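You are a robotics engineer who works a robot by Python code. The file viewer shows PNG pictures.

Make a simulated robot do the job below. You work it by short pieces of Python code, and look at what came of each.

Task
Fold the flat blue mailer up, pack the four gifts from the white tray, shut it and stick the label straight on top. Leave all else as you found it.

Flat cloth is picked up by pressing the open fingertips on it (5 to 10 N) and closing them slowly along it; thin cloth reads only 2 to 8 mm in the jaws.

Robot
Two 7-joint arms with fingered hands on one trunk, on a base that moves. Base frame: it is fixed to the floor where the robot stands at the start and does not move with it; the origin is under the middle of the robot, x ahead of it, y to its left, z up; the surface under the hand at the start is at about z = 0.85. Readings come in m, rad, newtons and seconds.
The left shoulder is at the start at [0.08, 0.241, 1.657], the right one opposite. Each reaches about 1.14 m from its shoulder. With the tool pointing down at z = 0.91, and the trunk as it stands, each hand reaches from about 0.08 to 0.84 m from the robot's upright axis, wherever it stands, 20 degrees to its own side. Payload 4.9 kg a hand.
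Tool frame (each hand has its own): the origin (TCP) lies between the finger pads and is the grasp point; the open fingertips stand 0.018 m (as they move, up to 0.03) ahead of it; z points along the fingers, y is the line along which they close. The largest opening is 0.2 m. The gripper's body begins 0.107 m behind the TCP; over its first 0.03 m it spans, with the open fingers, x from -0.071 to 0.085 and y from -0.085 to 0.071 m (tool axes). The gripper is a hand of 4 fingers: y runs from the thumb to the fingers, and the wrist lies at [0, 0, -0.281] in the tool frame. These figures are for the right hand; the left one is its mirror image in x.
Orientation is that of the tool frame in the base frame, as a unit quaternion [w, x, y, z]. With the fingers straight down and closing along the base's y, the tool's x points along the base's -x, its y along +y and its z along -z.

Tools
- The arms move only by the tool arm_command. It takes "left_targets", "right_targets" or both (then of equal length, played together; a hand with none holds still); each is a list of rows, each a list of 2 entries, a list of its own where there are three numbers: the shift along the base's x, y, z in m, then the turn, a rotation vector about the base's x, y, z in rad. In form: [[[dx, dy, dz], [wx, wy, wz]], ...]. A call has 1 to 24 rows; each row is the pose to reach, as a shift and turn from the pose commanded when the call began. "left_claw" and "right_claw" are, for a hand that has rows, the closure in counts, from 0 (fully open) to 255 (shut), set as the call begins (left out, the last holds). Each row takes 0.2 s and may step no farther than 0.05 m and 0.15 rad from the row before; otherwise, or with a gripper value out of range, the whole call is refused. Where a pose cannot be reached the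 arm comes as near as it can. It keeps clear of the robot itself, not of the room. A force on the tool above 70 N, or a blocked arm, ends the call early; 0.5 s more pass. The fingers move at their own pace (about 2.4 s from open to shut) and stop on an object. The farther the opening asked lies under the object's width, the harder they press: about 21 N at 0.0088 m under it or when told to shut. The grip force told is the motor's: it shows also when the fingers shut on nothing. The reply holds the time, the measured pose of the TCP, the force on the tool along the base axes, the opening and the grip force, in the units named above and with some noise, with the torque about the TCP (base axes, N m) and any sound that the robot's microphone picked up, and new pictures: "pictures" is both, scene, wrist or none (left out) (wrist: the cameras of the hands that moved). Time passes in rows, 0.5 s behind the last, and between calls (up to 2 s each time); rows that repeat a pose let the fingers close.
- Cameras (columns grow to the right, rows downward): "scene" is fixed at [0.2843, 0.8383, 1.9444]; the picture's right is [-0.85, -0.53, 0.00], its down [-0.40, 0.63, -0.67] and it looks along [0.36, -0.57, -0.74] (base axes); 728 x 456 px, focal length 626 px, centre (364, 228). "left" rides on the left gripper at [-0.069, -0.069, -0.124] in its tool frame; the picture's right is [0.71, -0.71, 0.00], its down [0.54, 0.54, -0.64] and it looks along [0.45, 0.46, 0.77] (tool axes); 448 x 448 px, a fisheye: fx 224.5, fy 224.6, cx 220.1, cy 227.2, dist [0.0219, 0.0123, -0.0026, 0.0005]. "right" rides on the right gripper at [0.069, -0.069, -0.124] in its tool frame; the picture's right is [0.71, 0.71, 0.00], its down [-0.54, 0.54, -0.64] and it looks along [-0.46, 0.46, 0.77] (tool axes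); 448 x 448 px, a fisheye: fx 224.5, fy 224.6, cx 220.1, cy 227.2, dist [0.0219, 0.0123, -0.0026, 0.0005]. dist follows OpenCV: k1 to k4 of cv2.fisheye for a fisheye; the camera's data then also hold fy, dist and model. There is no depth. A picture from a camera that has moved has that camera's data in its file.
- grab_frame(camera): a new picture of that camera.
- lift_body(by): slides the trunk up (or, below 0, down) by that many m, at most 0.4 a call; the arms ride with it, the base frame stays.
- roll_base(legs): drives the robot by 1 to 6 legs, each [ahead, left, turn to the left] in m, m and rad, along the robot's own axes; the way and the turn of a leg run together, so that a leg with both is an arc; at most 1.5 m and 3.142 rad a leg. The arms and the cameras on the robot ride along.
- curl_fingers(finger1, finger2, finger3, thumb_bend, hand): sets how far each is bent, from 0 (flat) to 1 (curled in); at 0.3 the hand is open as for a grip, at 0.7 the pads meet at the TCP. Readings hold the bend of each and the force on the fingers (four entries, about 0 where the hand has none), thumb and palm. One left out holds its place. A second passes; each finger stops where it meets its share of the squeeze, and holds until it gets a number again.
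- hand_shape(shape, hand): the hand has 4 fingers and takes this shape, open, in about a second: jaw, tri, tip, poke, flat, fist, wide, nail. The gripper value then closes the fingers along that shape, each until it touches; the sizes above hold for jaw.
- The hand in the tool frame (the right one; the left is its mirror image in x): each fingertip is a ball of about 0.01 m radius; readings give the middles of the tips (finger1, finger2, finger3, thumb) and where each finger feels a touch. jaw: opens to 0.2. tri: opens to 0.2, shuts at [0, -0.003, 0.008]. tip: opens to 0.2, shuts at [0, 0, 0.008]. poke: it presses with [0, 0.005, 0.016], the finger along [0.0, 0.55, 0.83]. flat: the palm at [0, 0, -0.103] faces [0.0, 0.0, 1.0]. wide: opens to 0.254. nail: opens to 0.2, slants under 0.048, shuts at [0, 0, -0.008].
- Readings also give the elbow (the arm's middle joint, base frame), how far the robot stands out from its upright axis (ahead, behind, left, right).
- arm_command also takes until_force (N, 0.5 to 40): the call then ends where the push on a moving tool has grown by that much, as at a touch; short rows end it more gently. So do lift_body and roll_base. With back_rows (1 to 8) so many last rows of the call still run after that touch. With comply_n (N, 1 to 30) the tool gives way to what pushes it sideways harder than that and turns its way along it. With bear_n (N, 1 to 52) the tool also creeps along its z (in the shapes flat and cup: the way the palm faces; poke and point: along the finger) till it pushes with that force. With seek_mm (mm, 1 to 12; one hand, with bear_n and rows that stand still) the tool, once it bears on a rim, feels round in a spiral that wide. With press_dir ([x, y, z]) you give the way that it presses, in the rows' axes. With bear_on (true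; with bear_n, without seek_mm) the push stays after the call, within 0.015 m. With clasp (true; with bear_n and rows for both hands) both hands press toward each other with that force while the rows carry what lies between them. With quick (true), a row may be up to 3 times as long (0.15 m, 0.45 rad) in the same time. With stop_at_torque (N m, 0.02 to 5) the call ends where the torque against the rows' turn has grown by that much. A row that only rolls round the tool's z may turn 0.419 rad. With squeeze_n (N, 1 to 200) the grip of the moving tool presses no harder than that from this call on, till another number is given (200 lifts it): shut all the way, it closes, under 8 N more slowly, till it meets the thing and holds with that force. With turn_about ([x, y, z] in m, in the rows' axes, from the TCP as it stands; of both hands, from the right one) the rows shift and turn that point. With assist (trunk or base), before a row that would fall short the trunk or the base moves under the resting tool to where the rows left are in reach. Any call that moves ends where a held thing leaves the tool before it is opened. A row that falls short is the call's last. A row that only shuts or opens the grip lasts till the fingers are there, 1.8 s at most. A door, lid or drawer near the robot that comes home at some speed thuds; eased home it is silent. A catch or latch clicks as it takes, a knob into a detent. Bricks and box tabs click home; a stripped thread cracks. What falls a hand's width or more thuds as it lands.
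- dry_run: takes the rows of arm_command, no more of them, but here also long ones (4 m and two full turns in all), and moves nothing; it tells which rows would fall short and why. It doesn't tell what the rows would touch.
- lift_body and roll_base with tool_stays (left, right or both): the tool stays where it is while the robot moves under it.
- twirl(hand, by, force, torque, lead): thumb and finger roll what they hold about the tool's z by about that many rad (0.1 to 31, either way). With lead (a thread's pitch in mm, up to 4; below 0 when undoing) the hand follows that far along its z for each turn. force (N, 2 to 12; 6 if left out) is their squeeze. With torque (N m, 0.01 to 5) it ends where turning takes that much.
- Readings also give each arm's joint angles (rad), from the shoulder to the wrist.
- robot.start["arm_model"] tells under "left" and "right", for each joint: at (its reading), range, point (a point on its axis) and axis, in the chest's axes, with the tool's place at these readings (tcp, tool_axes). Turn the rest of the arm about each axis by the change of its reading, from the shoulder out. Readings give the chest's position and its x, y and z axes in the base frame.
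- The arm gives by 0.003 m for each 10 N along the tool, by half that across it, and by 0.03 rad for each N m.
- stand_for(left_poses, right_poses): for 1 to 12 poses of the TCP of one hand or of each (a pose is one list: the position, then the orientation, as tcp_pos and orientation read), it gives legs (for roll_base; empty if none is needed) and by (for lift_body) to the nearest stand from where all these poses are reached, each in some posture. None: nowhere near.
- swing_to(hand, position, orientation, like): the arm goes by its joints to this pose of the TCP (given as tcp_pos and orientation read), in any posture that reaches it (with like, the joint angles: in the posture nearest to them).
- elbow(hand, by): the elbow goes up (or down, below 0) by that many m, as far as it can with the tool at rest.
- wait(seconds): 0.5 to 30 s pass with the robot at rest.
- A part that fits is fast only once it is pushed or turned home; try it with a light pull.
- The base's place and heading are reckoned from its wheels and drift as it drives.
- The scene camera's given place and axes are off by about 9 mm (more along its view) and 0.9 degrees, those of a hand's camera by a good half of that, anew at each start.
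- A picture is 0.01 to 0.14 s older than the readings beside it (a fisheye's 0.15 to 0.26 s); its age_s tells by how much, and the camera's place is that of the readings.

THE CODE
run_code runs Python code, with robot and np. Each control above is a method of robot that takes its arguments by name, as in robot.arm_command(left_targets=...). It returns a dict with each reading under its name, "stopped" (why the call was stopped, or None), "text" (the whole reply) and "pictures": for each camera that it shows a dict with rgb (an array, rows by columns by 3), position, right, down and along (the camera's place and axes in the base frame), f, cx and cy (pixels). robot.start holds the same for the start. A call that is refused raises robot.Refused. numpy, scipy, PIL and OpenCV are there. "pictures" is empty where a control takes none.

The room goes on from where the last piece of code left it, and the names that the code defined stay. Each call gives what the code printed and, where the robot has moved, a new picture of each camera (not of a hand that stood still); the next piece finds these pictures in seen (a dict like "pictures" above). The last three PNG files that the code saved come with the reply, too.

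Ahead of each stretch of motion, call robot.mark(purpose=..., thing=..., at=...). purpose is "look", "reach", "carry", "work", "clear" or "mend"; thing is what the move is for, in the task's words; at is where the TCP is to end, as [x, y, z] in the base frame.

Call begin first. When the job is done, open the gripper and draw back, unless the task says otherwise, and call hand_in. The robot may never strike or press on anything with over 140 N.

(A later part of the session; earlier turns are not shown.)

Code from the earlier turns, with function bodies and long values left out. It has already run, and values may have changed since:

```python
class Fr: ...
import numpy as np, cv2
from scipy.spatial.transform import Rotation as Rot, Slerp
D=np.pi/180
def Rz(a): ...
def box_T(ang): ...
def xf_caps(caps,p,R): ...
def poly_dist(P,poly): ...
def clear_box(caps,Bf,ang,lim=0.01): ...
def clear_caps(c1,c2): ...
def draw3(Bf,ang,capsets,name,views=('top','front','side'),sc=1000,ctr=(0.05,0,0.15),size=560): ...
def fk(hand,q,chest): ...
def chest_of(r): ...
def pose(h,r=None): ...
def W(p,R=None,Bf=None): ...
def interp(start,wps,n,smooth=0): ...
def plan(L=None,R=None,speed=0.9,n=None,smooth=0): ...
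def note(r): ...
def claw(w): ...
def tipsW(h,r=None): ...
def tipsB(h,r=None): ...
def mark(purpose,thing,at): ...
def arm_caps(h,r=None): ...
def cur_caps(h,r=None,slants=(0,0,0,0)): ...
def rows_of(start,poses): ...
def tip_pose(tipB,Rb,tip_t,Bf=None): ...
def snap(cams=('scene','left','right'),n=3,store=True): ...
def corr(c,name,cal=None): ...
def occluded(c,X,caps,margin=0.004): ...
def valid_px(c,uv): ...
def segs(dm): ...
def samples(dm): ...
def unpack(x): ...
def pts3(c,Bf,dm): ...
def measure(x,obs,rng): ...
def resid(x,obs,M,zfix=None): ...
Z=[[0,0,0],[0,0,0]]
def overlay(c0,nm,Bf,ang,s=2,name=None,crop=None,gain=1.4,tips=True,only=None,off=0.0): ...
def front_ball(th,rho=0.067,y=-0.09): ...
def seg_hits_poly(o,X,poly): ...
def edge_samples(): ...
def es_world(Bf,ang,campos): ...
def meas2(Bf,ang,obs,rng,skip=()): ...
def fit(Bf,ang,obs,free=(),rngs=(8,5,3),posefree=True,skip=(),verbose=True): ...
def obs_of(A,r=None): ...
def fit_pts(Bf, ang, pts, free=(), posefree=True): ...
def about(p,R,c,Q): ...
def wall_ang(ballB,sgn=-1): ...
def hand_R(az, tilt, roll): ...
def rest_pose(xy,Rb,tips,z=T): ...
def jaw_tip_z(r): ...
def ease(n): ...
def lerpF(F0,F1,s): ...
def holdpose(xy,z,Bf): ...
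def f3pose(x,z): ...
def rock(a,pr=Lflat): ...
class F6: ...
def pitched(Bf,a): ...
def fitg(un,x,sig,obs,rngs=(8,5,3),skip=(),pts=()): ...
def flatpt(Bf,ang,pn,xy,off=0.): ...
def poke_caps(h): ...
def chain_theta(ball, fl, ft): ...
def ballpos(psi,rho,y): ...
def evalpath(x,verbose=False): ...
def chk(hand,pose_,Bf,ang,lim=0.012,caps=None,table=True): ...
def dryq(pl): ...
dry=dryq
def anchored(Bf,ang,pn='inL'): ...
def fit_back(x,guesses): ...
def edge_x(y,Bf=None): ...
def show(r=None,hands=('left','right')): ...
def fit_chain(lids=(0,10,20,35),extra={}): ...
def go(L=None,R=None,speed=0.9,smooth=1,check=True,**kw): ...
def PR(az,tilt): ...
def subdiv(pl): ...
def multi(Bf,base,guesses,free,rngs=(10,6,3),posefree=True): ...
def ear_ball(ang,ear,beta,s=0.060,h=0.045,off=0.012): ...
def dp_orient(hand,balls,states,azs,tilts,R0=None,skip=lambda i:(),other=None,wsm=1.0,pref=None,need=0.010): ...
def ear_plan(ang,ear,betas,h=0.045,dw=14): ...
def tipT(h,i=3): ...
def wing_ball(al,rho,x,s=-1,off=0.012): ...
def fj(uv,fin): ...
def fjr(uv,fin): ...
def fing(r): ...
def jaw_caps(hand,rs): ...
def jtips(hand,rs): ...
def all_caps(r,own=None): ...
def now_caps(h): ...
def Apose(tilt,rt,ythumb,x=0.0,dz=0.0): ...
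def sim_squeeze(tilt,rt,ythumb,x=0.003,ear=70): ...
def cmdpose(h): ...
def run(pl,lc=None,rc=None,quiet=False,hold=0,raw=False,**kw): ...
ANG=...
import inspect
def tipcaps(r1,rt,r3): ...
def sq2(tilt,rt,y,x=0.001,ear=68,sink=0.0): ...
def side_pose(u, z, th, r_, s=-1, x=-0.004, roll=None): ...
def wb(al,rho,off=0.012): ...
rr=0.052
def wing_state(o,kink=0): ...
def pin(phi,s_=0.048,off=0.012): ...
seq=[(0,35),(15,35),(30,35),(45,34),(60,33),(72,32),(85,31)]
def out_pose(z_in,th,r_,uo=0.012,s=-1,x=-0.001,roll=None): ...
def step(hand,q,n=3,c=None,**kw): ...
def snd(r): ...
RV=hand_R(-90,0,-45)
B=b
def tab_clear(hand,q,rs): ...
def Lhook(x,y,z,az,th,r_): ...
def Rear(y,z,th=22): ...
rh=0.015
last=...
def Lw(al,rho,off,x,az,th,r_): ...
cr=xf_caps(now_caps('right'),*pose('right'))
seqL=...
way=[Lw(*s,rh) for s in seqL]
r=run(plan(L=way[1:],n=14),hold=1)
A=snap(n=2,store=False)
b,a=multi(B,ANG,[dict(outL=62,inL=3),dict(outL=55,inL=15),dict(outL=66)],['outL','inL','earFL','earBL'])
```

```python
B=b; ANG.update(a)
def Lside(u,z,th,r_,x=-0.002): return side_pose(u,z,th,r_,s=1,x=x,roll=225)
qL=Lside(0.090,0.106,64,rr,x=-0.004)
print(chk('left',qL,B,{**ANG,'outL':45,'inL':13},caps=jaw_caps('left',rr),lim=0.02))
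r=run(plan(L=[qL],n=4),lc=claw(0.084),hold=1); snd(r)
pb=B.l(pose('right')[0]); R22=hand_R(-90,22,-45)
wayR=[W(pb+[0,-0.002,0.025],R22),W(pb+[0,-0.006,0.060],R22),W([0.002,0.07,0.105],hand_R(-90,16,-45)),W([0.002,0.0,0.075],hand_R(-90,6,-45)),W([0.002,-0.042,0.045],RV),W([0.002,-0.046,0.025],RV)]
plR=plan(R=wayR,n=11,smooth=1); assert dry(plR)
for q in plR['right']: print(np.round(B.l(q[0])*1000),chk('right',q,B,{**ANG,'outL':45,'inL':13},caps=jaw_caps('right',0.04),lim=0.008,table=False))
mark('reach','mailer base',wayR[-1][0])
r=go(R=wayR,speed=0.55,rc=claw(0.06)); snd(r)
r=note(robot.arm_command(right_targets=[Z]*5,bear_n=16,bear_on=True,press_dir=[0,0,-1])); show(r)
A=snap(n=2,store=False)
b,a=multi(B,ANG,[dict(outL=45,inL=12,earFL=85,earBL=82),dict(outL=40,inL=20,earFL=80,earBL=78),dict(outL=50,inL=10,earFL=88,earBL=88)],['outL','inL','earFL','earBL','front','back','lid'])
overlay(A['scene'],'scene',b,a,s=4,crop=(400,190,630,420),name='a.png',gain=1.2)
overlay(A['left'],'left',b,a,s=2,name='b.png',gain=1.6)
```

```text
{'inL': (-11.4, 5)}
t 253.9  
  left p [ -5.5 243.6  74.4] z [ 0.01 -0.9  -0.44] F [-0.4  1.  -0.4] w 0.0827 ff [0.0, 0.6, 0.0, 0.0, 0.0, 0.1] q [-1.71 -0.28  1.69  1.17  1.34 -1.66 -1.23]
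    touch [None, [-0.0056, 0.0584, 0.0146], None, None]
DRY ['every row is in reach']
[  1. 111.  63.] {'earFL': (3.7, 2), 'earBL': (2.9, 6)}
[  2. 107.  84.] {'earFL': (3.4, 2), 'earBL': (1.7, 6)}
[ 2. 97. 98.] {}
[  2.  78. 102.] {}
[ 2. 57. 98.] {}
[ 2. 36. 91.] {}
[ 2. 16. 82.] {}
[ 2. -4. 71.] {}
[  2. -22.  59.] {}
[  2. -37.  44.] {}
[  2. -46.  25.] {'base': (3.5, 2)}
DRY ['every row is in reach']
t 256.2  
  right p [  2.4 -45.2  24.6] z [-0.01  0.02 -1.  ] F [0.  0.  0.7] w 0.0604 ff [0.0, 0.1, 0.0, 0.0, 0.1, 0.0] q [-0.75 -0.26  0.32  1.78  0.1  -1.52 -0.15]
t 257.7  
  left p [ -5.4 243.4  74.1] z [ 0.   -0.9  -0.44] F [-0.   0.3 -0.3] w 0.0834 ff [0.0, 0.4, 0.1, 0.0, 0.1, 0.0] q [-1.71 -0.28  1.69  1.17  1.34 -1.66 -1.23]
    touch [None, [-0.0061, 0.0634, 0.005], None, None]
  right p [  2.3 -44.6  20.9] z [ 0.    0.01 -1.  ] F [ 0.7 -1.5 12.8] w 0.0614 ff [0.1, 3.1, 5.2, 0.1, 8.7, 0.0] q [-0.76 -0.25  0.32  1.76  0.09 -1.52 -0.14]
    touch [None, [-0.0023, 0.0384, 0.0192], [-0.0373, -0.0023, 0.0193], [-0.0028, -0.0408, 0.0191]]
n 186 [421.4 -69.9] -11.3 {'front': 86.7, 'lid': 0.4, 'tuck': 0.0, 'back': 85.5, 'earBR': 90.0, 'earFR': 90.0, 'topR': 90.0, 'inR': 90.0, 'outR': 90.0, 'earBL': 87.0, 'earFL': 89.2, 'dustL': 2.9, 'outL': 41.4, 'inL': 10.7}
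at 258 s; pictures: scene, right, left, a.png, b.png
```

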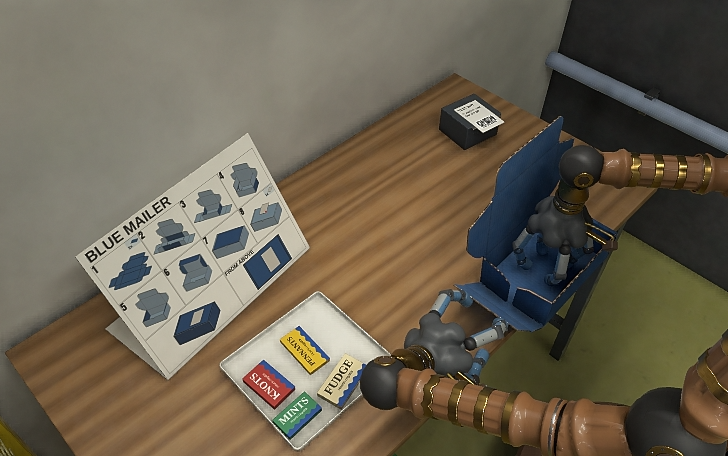

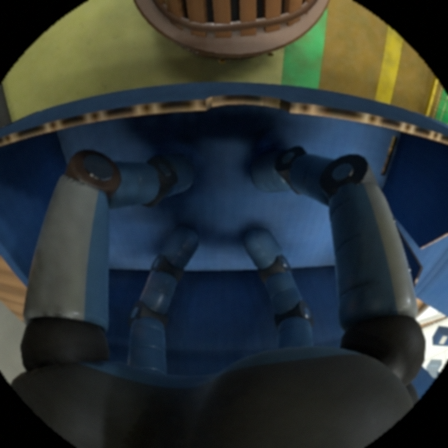

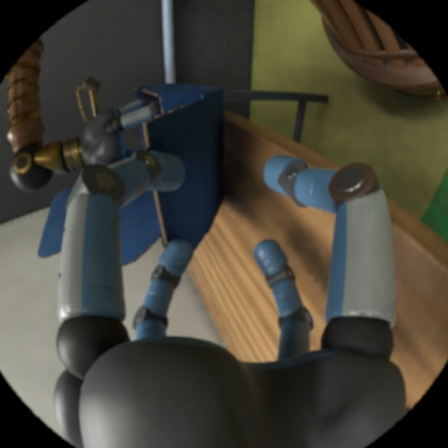

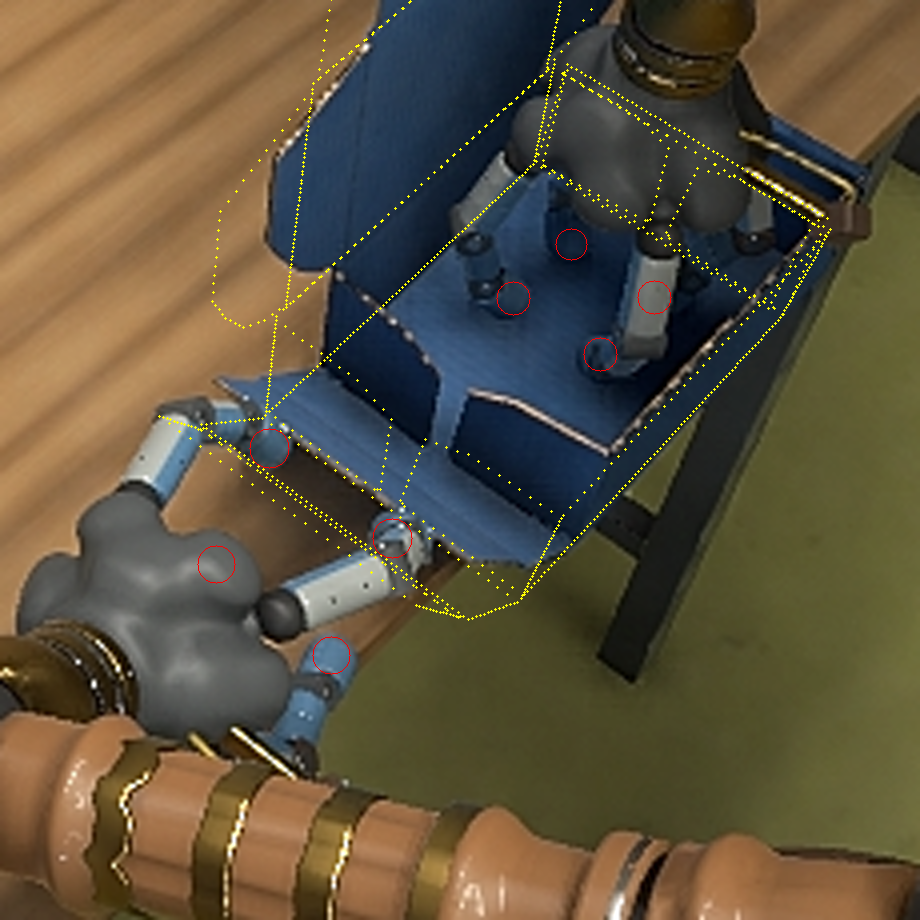

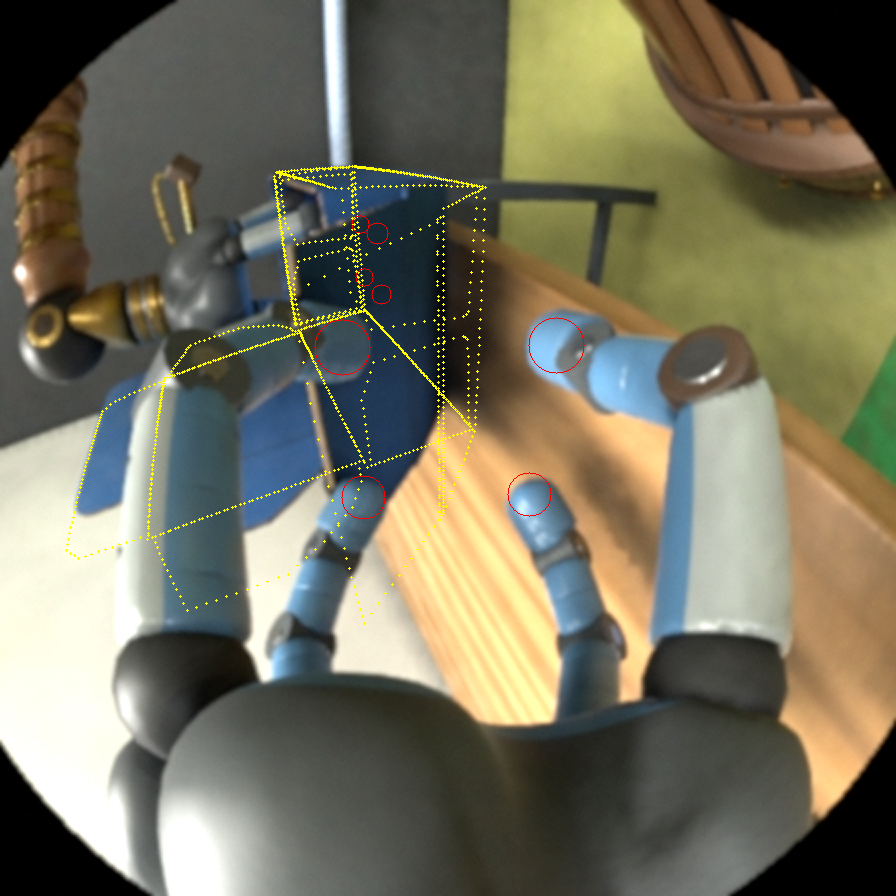

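```python
def shifted(Bf,dx,dy,dth=0):
    o=Bf.w(np.array([dx,dy,0.])); return Fr(o[0],o[1],Bf.th+dth*D) if False else None
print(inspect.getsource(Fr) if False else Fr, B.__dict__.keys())
import copy
def shifted(Bf,dx,dy,dth=0):
    b=copy.copy(Bf); b.o=Bf.w(np.array([dx,dy,0.])); b.th=Bf.th+dth*D; b.R=Rz(b.th/D); return b
best=None
for dy in(-0.03,-0.04,-0.05):
    for dth in(-2,2):
        b,a=multi(shifted(B,0,dy,dth),ANG,[dict(outL=36,inL=10,earFL=82,earBL=78)],['outL','inL','earFL','earBL'])
        n=sum(len(m) for m in meas2(b,a,obs_of(A),1.5))
        if best is None or n>best[0]: best=(n,b,a)
n,b,a=best
b,a=multi(b,a,[{}],['outL','inL','earFL','earBL','front','back','lid'])
overlay(A['scene'],'scene',b,a,s=4,crop=(400,100,660,400),name='a.png',gain=1.2)
overlay(A['left'],'left',b,a,s=2,name='b.png',gain=1.6)
overlay(A['right'],'right',b,a,s=2,name='c.png',gain=1.6)
```

```text
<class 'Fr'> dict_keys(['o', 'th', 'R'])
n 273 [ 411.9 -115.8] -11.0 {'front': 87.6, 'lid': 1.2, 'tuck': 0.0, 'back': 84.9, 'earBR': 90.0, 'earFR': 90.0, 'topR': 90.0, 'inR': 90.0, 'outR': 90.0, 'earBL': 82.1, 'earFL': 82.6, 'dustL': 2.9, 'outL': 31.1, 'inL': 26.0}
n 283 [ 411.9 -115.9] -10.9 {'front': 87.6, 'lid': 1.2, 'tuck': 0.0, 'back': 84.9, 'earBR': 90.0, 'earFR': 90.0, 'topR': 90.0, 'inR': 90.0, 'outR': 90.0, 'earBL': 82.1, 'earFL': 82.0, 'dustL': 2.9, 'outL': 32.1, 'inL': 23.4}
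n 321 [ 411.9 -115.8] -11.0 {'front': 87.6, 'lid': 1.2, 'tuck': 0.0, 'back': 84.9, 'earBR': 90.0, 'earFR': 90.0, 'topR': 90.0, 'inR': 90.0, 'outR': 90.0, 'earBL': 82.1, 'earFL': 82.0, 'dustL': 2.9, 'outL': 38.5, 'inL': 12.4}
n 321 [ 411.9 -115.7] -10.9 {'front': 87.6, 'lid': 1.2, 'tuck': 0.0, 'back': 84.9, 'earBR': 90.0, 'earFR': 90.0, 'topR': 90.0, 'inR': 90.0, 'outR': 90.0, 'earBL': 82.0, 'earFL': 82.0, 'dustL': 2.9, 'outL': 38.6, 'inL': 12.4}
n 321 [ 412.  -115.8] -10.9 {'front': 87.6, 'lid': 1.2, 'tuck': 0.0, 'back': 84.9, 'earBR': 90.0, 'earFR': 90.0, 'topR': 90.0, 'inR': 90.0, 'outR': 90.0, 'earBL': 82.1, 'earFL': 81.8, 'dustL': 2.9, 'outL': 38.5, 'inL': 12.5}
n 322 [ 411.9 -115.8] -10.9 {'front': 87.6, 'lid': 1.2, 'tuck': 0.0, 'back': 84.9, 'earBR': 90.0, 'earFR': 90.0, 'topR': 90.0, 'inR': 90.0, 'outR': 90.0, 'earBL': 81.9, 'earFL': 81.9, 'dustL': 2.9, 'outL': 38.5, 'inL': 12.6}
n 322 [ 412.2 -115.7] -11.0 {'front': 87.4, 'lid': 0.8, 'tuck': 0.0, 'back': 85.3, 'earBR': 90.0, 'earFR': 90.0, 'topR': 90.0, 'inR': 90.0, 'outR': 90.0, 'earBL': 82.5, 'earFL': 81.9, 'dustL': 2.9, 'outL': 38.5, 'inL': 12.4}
at 258 s; pictures: a.png, b.png, c.png
```

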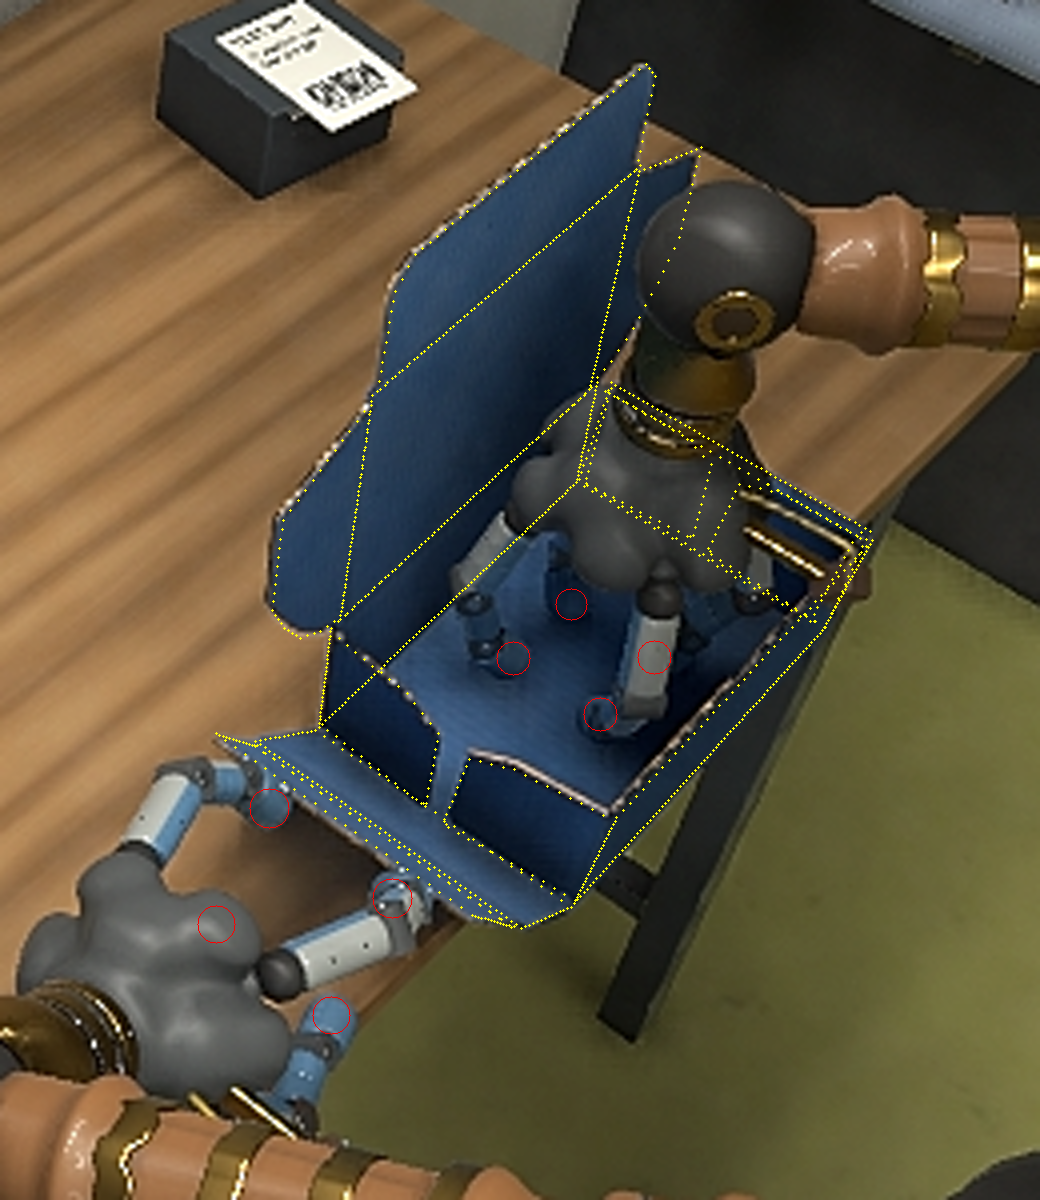

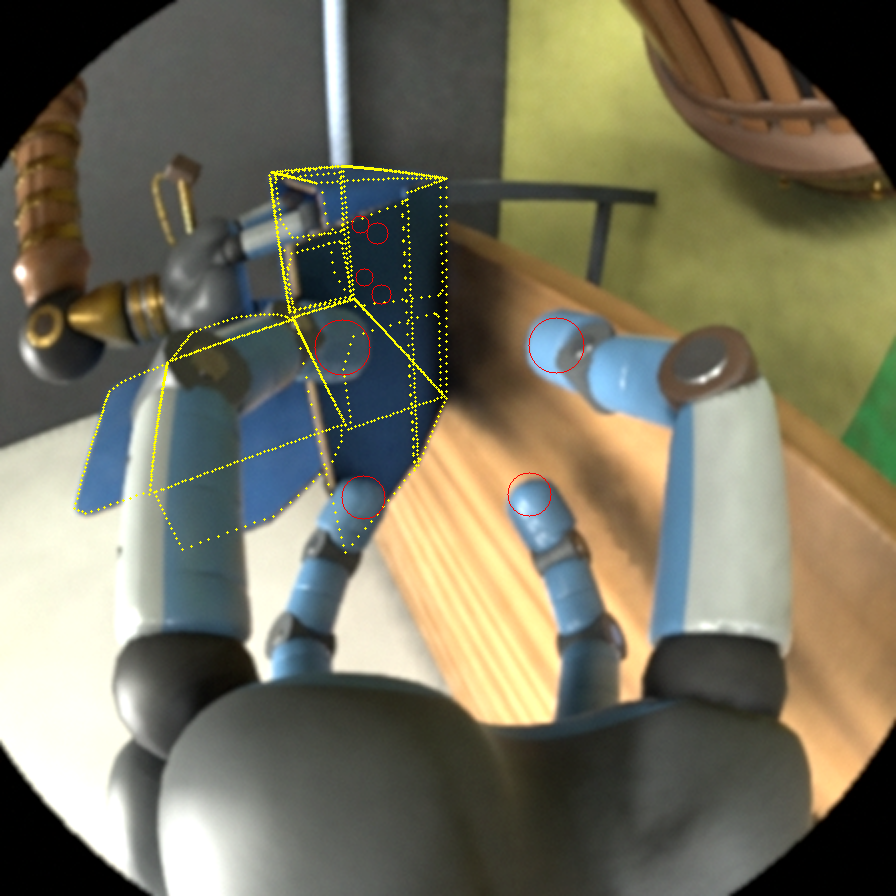

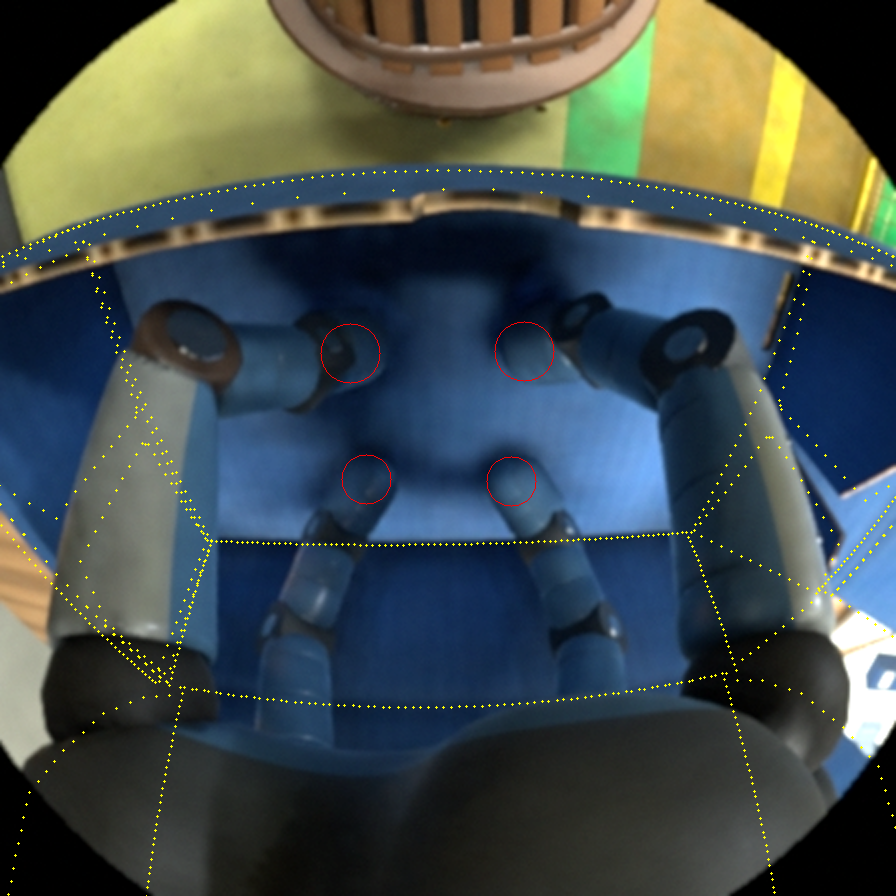

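```python
B=b; ANG.update(a)
pb=B.l(pose('right')[0]); print(np.round(pb*1000))
mark('mend','mailer base',B.w(np.array([0.002,-0.048,0.021])))
r=go(R=[W([0.002,pb[1]-0.004,0.029],RV),W([0.002,-0.046,0.028],RV),W([0.002,-0.048,0.023],RV)],speed=0.5,quiet=True)
r=note(robot.arm_command(right_targets=[Z]*4,bear_n=16,bear_on=True,press_dir=[0,0,-1])); show(r,('right',))
pts=[(114,102,64),(90,113,60),(60,127,52),(34,136,42)]
way=[Lside(u/1000,z/1000,t,rr) for u,z,t in pts]+[Lside(*pin(f),t,rr) for f,t in seq]
pl=plan(L=way,n=22); assert dry(pl)
cr=xf_caps(now_caps('right'),*pose('right'))
print([clear_caps(xf_caps(jaw_caps('left',rr),*q),cr)[0] for q in way[-4:]])
print([chk('right',pose('right'),B,{**ANG,'outL':90,'topL':min(f,90),'inL':max(f-90,0)},caps=now_caps('right'),lim=0.03,table=False).get('inL') for f in(30,45,60,90,120)])
mark('work','mailer left side wall',way[-1][0])
r=run(pl,hold=1); snd(r); show(r,('right',)); print(np.round(tipsB('left')*1000).tolist())
A=snap(n=2,store=False)
b,a=multi(B,{**ANG,'earFL':90,'earBL':90},[dict(outL=o,topL=t,inL=i) for o,t,i in[(90,55,30),(90,80,5),(85,70,20)]],['front','back','lid','outL','inL'])
overlay(A['scene'],'scene',b,a,s=4,crop=(420,160,640,380),name='a.png',gain=1.2)
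overlay(A['left'],'left',b,a,s=2,name='b.png',gain=1.6)
```

```text
[ 1. -7. 21.]
DRY ['every row is in reach']
t 259.7  
  right p [  2.7 -49.6  21.9] z [ 0.  0. -1.] F [-0.7 -1.1 13.5] w 0.0614 ff [1.1, 2.4, 3.7, 0.0, 6.9, 0.0] q [-0.73 -0.29  0.36  1.79  0.1  -1.52 -0.21]
    touch [[0.0379, 0.0006, 0.019], [-0.0002, 0.0377, 0.0183], [-0.0379, 0.0008, 0.0198], [-0.0008, -0.043, 0.0193]]
DRY ['every row is in reach']
[np.float64(69.6), np.float64(61.0), np.float64(56.3), np.float64(53.9)]
[None, None, None, None, None]
t 264.8  
  left p [ -1.2 114.5  94.8] z [-0.   -0.52 -0.85] F [0.6 1.2 2.4] w 0.0841 ff [0.5, 1.6, 0.0, 0.1, 0.0, 0.0] q [-1.29 -0.23  0.83  1.76  0.7  -1.45 -0.53]
    touch [[-0.0509, -0.005, 0.02], [0.0034, 0.0521, 0.0199], None, None]
t 264.8  
  right p [  2.5 -49.6  22.2] z [-0.    0.01 -1.  ] F [-0.1 -0.4 16.9] w 0.0597 ff [3.7, 3.1, 7.3, 0.0, 3.1, 0.0] q [-0.73 -0.29  0.36  1.79  0.1  -1.51 -0.22]
    touch [[0.0379, -0.0016, 0.0197], [-0.0016, 0.0381, 0.0202], [-0.0375, -0.0007, 0.0193], [-0.0012, -0.0421, 0.0186]]
[[-38.0, 79.0, 106.0], [36.0, 78.0, 108.0], [34.0, 141.0, 68.0], [-38.0, 142.0, 68.0]]
n 168 [ 410.1 -118.3] -10.6 {'front': 89.3, 'lid': 12.4, 'tuck': 0.0, 'back': 76.2, 'earBR': 90.0, 'earFR': 90.0, 'topR': 90.0, 'inR': 90.0, 'outR': 90.0, 'earBL': 90.0, 'earFL': 90.0, 'dustL': 2.9, 'outL': 88.6, 'inL': 27.1, 'topL': 55.0}
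at 265 s; pictures: scene, right, left, a.png, b.png
```

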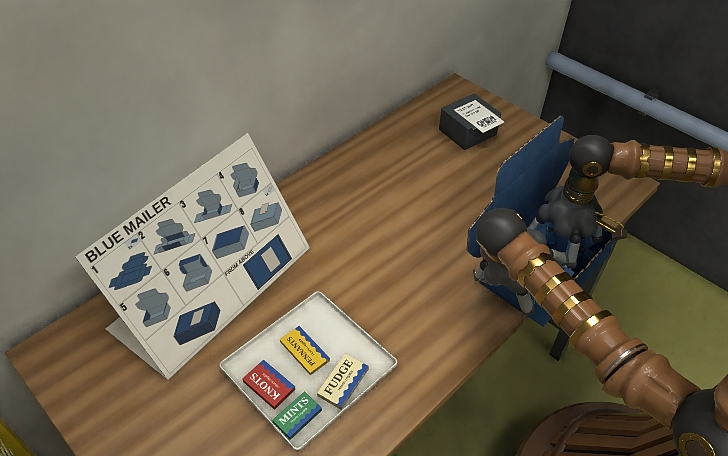

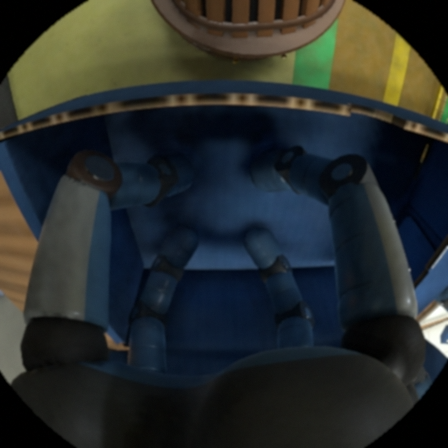

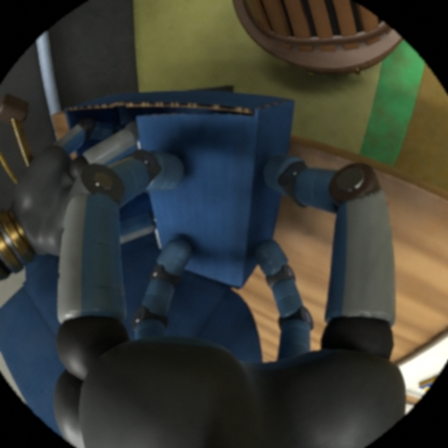

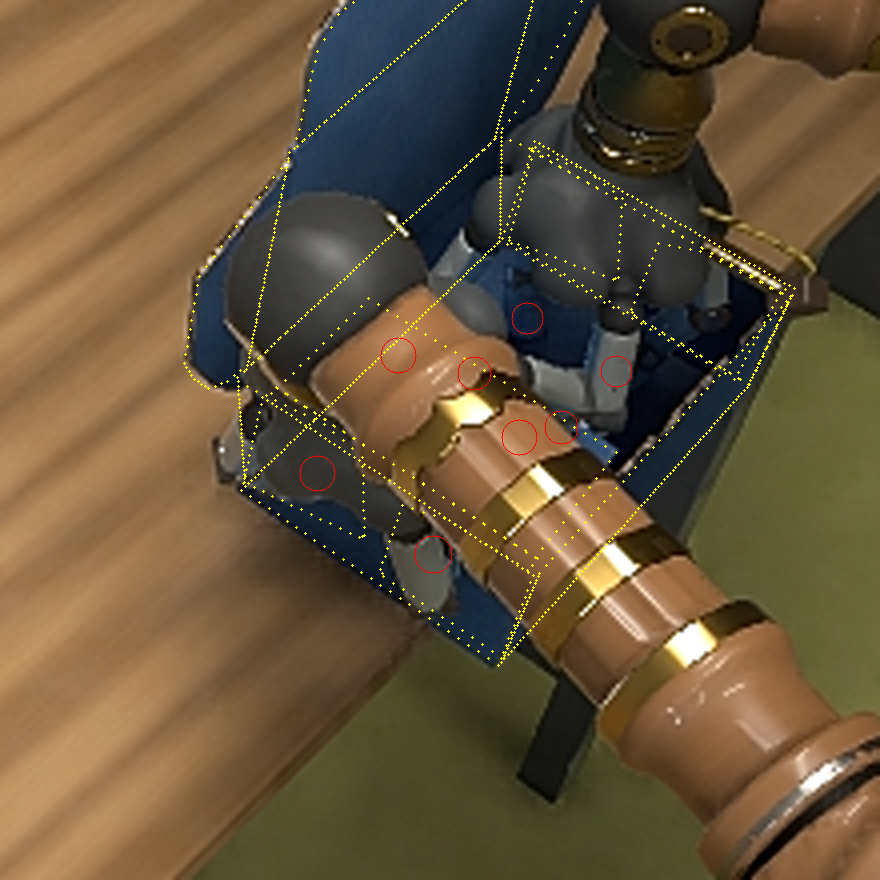

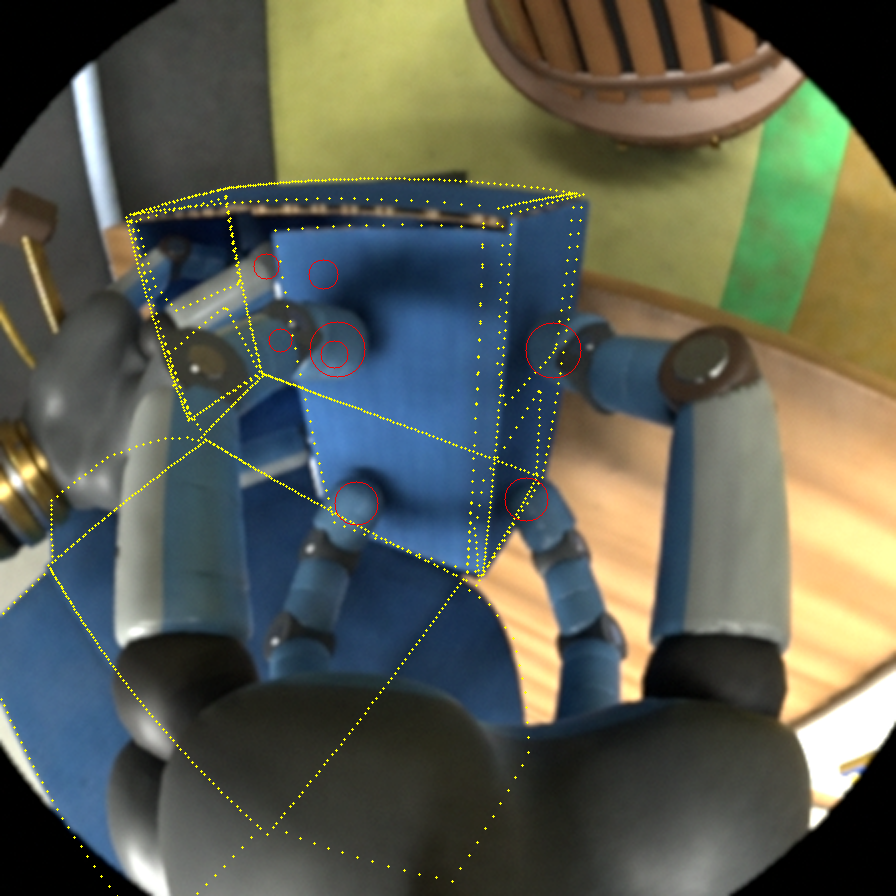

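```python
ANG.update(earFL=90,earBL=90,outL=90,topL=70,inL=12)
b,a=multi(B,ANG,[{}],['outL','inL'],rngs=(5,3,2)); print(np.round(B.l(b.o)*1000,1))
def Lout(z,t,r_,uo=0.010): return out_pose(z/1000,t,r_,uo=uo,s=1,x=0.0,roll=225)
way=[Lout(z,t,rr) for z,t in[(95,26),(86,22),(74,20),(61,17),(53,12)]]
pl=plan(L=way,n=9); assert dry(pl)
r=run(pl,hold=1,until_force=8); snd(r); print(np.round(tipsB('left')*1000).tolist())
A=snap(cams=('left',),n=2,store=False)
overlay(A['left'],'left',B,None,s=2,name='b.png',gain=1.6)
```

```text
n 159 [ 412.3 -117.7] -11.0 {'front': 87.4, 'lid': 0.8, 'tuck': 0.0, 'back': 85.3, 'earBR': 90.0, 'earFR': 90.0, 'topR': 90.0, 'inR': 90.0, 'outR': 90.0, 'earBL': 90.0, 'earFL': 90.0, 'dustL': 2.9, 'outL': 89.0, 'inL': 10.3, 'topL': 70.0}
[ 0.5 -1.9  0. ]
DRY ['every row is in reach']
t 267.5  
  left p [ -0.  104.4  50.6] z [-0.   -0.21 -0.98] F [-0.7 -0.7  1.7] w 0.0838 ff [0.5, 1.7, 0.1, 0.1, 0.2, 0.1] q [-1.41 -0.15  0.79  1.7   0.3  -1.51 -0.36]
    touch [[-0.0511, -0.0059, 0.019], [0.0053, 0.0513, 0.0203], None, None]
[[-37.0, 67.0, 50.0], [38.0, 67.0, 50.0], [36.0, 139.0, 35.0], [-37.0, 139.0, 35.0]]
at 268 s; pictures: scene, left, b.png
```

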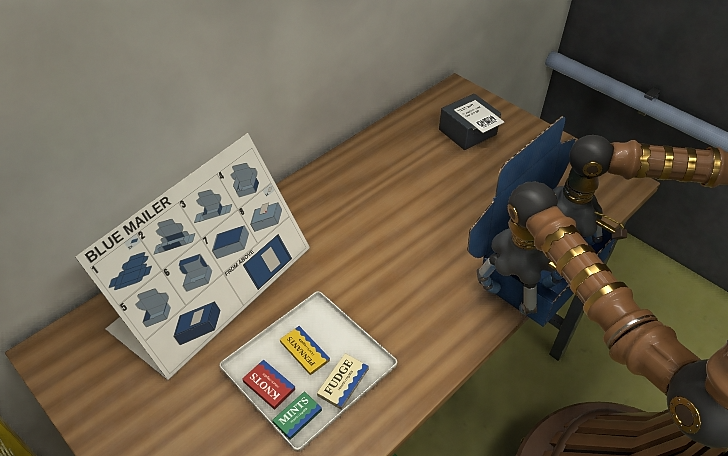

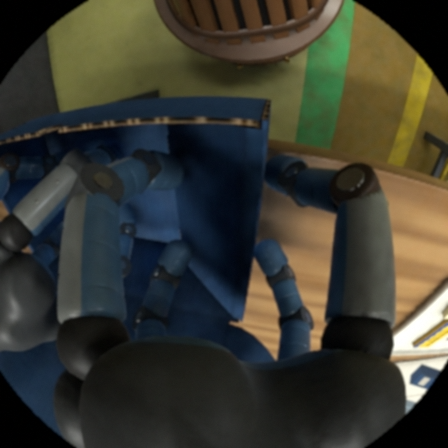

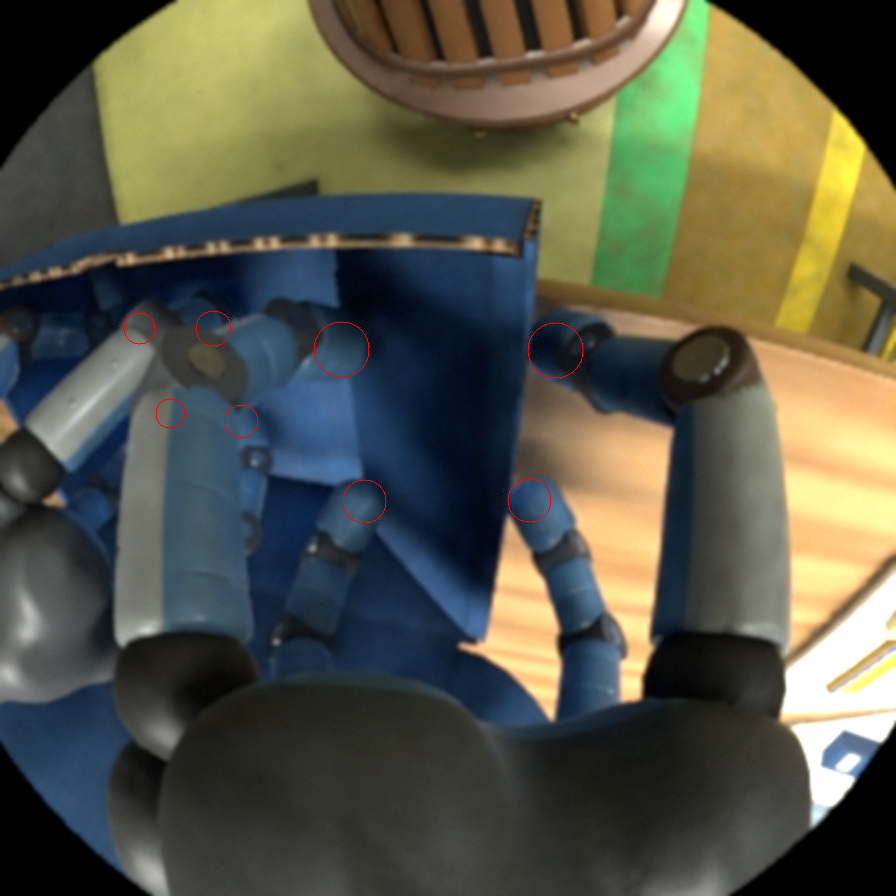

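```python
B=b
LV=hand_R(90,0,225)
qF=W([0.0,0.1265,0.042],LV)
r=step('left',qF,n=4,c=255,hold=4); snd(r); show(r,('right',)); print(r['left_bend'],r['left_fingertips'])
```

```text
t 269.6  
  left p [ -0.  126.7  43.5] z [ 0.  0. -1.] F [-0.4 -1.6  1. ] w 0.0454 ff [1.4, 0.8, 0.0, 0.0, 0.0, 0.0] q [-1.44 -0.1   0.78  1.66  0.06 -1.59 -0.31]
    touch [[-0.0513, -0.0055, 0.017], [0.005, 0.0495, 0.0163], None, None]
    [[-38.0, 89.0, 35.0], [37.0, 89.0, 35.0], [16.0, 144.0, 35.0], [-17.0, 143.0, 35.0]] 0.2
t 269.6  
  right p [  2.4 -47.2  22.2] z [ 0.  0. -1.] F [-0.2  1.  16.4] w 0.0605 ff [1.4, 0.8, 5.8, 0.1, 8.4, 0.1] q [-0.73 -0.29  0.36  1.79  0.1  -1.52 -0.21]
    touch [[0.0378, 0.0006, 0.0189], [-0.0009, 0.0388, 0.0188], [-0.0391, -0.0005, 0.019], [-0.0012, -0.0432, 0.0184]]
[0.53, 0.53, 0.64, 0.65] [[-0.0538, 0.0, 0.0085], [-0.0008, 0.0526, 0.0086], [0.0238, -0.0013, 0.0088], [0.0, -0.0234, 0.0084]]
at 270 s; pictures: scene, left
```

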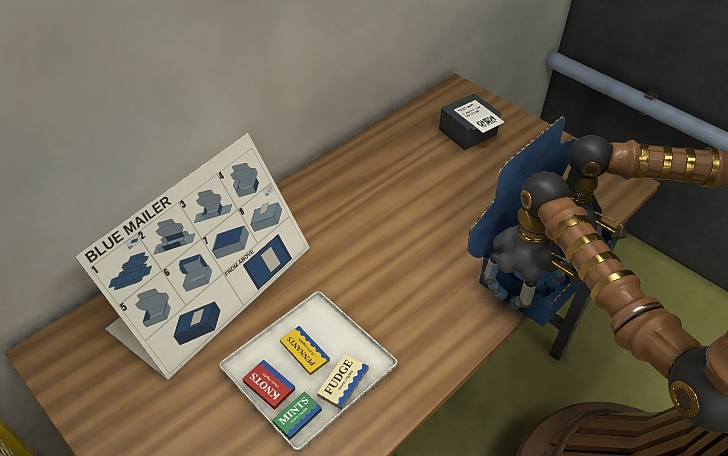

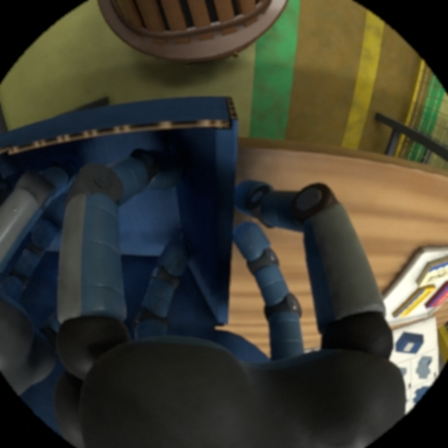

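```python
for i in range(3):
    r=note(robot.wait(seconds=1.0)); snd(r)
    print(r['t'],r['left_gripper_force'],r['left_bend'],r['left_finger forces'],r['left_mean force'],np.round(tipsB('left')*1000).tolist())
    if r['left_gripper_force']>18: break
```

```text
270.8 20.8 [0.59, 0.6, 0.71, 0.67] [10.3, 10.2, 14.1, 0.1, 15.7, 0.0] [0.37, 2.47, 0.48] [[-24.0, 101.0, 38.0], [24.0, 100.0, 37.0], [7.0, 140.0, 37.0], [-9.0, 139.0, 37.0]]
at 271 s; pictures: scene, left
```

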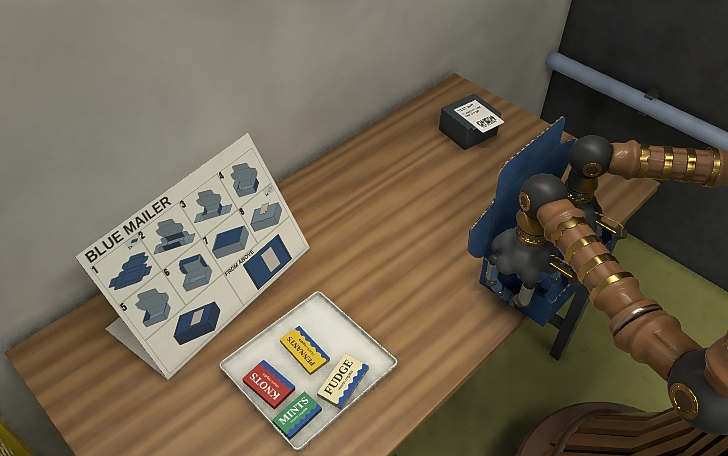

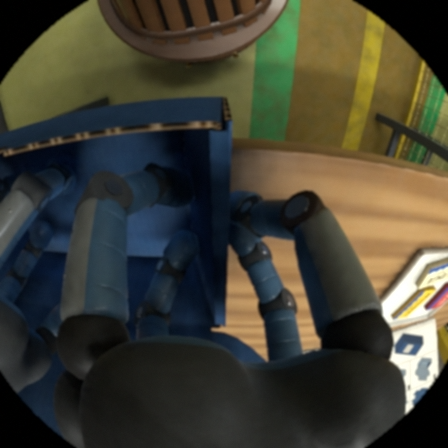

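```python
p,R=pose('left'); c=tipsW('left')[2:].mean(0)
ax=B.R@np.array([-1.,0,0])
way=[about(p,R,c,Rot.from_rotvec(ax*t*D).as_matrix()) for t in (3,6,9,12)]
print(np.round(B.R.T@way[-1][1][:,2],2))
mark('work','mailer left side wall',way[-1][0])
r=run({'left':way},hold=3); snd(r); show(r,('right',))
print(r['left_gripper_force'],r['left_bend'],np.round(tipsB('left')*1000).tolist())
```

```text
[ 0.   -0.21 -0.98]
t 273.0  
  left p [ -0.2 131.3  41.6] z [-0.   -0.2  -0.98] F [-0.   5.5 -0.1] w 0.0328 ff [4.0, 4.7, 0.0, 0.0, 0.0, 0.0] q [-1.37 -0.16  0.79  1.68  0.3  -1.49 -0.39]
    touch [[-0.0266, -0.0083, 0.0011], [0.008, 0.0267, 0.0006], None, None]
t 273.0  
  right p [  1.4 -47.9  21.8] z [-0.  0. -1.] F [ 0.7 -2.2 15.8] w 0.0602 ff [4.7, 0.2, 8.2, 0.0, 2.9, 0.0] q [-0.72 -0.29  0.36  1.79  0.1  -1.52 -0.22]
    touch [[0.0381, 0.0009, 0.0195], None, [-0.0391, 0.0044, 0.0195], [0.002, -0.0418, 0.0192]]
20.9 [0.63, 0.63, 0.71, 0.67] [[-23.0, 110.0, 43.0], [23.0, 111.0, 42.0], [7.0, 137.0, 36.0], [-7.0, 138.0, 38.0]]
at 273 s; pictures: scene, left
```

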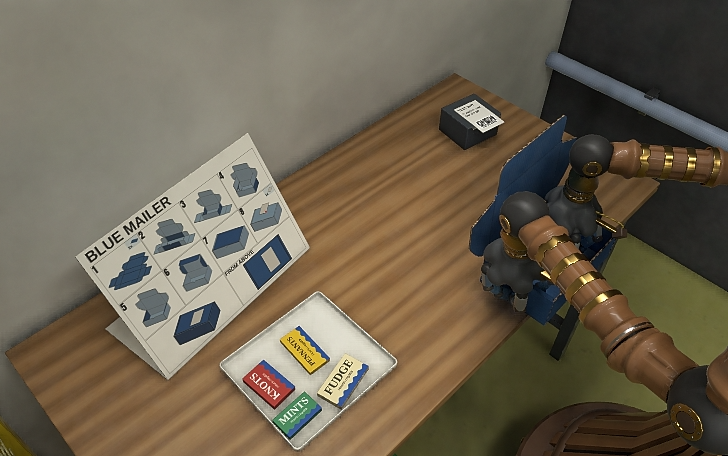

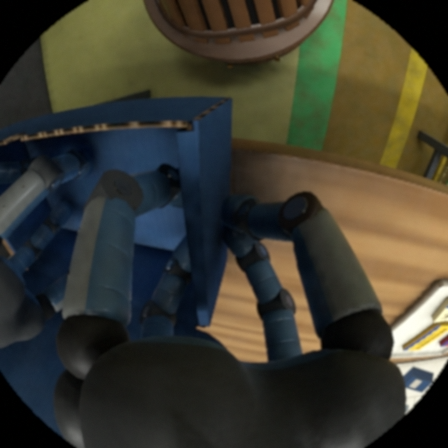

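```python
r=note(robot.wait(seconds=0.6)); snd(r)
print(r['t'],r['left_gripper_force'],r['left_bend'],r['left_finger forces'],r['left_mean force'],np.round(tipsB('left')*1000).tolist())
q=W([0.0,0.1315,0.036],hand_R(90,4,225))
r=run(plan(L=[q],n=4),lc=255,hold=2,until_force=16); snd(r); show(r,('right',))
print(r['left_gripper_force'],r['left_bend'],np.round(tipsB('left')*1000).tolist())
```

```text
273.6 21.1 [0.63, 0.63, 0.71, 0.67] [3.6, 4.1, 0.0, 0.0, 0.0, 0.0] [1.46, 5.62, -0.06] [[-24.0, 110.0, 43.0], [23.0, 111.0, 42.0], [7.0, 137.0, 36.0], [-8.0, 138.0, 38.0]]
t 275.3  
  left p [ -0.3 132.2  40.2] z [ 0.   -0.08 -1.  ] F [-0.5  3.6  2.5] w 0.0328 ff [3.3, 4.0, 0.0, 0.0, 0.1, 0.1] q [-1.4  -0.13  0.77  1.67  0.16 -1.54 -0.34]
    touch [[-0.0244, -0.0063, 0.0013], [0.0055, 0.0244, 0.0007], None, None]
t 275.3  
  right p [  1.5 -48.   21.4] z [ 0.01  0.   -1.  ] F [ 0.7 -3.1 16.9] w 0.0596 ff [5.4, 1.6, 8.5, 0.0, 0.4, 0.0] q [-0.72 -0.3   0.35  1.79  0.1  -1.51 -0.21]
    touch [[0.0377, -0.0025, 0.0192], [0.0004, 0.0387, 0.0198], [-0.0388, 0.0008, 0.0194], [0.0011, -0.0415, 0.0188]]
21.4 [0.64, 0.64, 0.72, 0.67] [[-21.0, 112.0, 40.0], [20.0, 111.0, 40.0], [7.0, 137.0, 37.0], [-7.0, 138.0, 37.0]]
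at 275 s; pictures: scene, left
```

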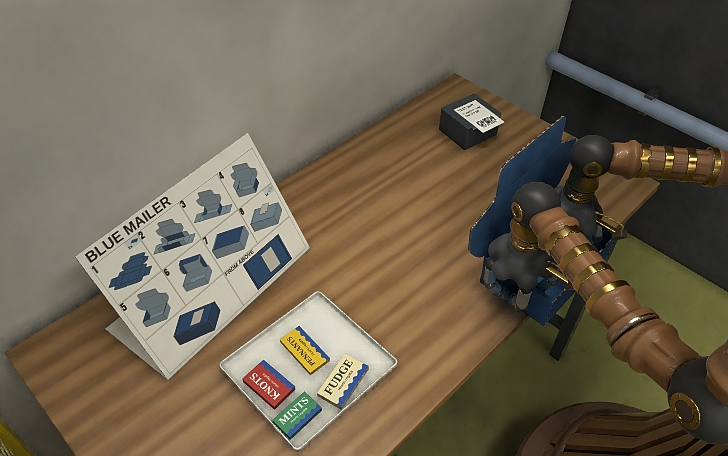

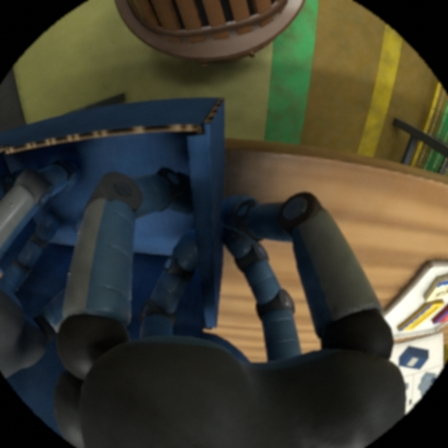

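```python
A=snap(n=3,store=False)
ANG.update(outL=90,topL=90,inL=90)
b,a=multi(B,ANG,[{}],['front','back','lid'],rngs=(5,3,2)); print(np.round(B.l(b.o)*1000,1))
overlay(A['right'],'right',b,None,s=7,crop=(340,90,448,230),name='a.png',gain=3.0,tips=False)
overlay(A['right'],'right',b,a,s=7,crop=(340,90,448,230),name='b.png',gain=3.0,tips=True,only=('base','inL','inR'))
overlay(A['left'],'left',b,a,s=4,crop=(120,80,300,350),name='c.png',gain=2.0,tips=True,only=('base','inL','outL','front'))
```

```text
n 103 [ 411.4 -119.2] -11.1 {'front': 88.0, 'lid': -3.4, 'tuck': 0.0, 'back': 87.9, 'earBR': 90.0, 'earFR': 90.0, 'topR': 90.0, 'inR': 90.0, 'outR': 90.0, 'earBL': 90.0, 'earFL': 90.0, 'dustL': 2.9, 'outL': 90.0, 'inL': 90.0, 'topL': 90.0}
[-0.6 -1.7  0. ]
at 275 s; pictures: a.png, b.png, c.png
```

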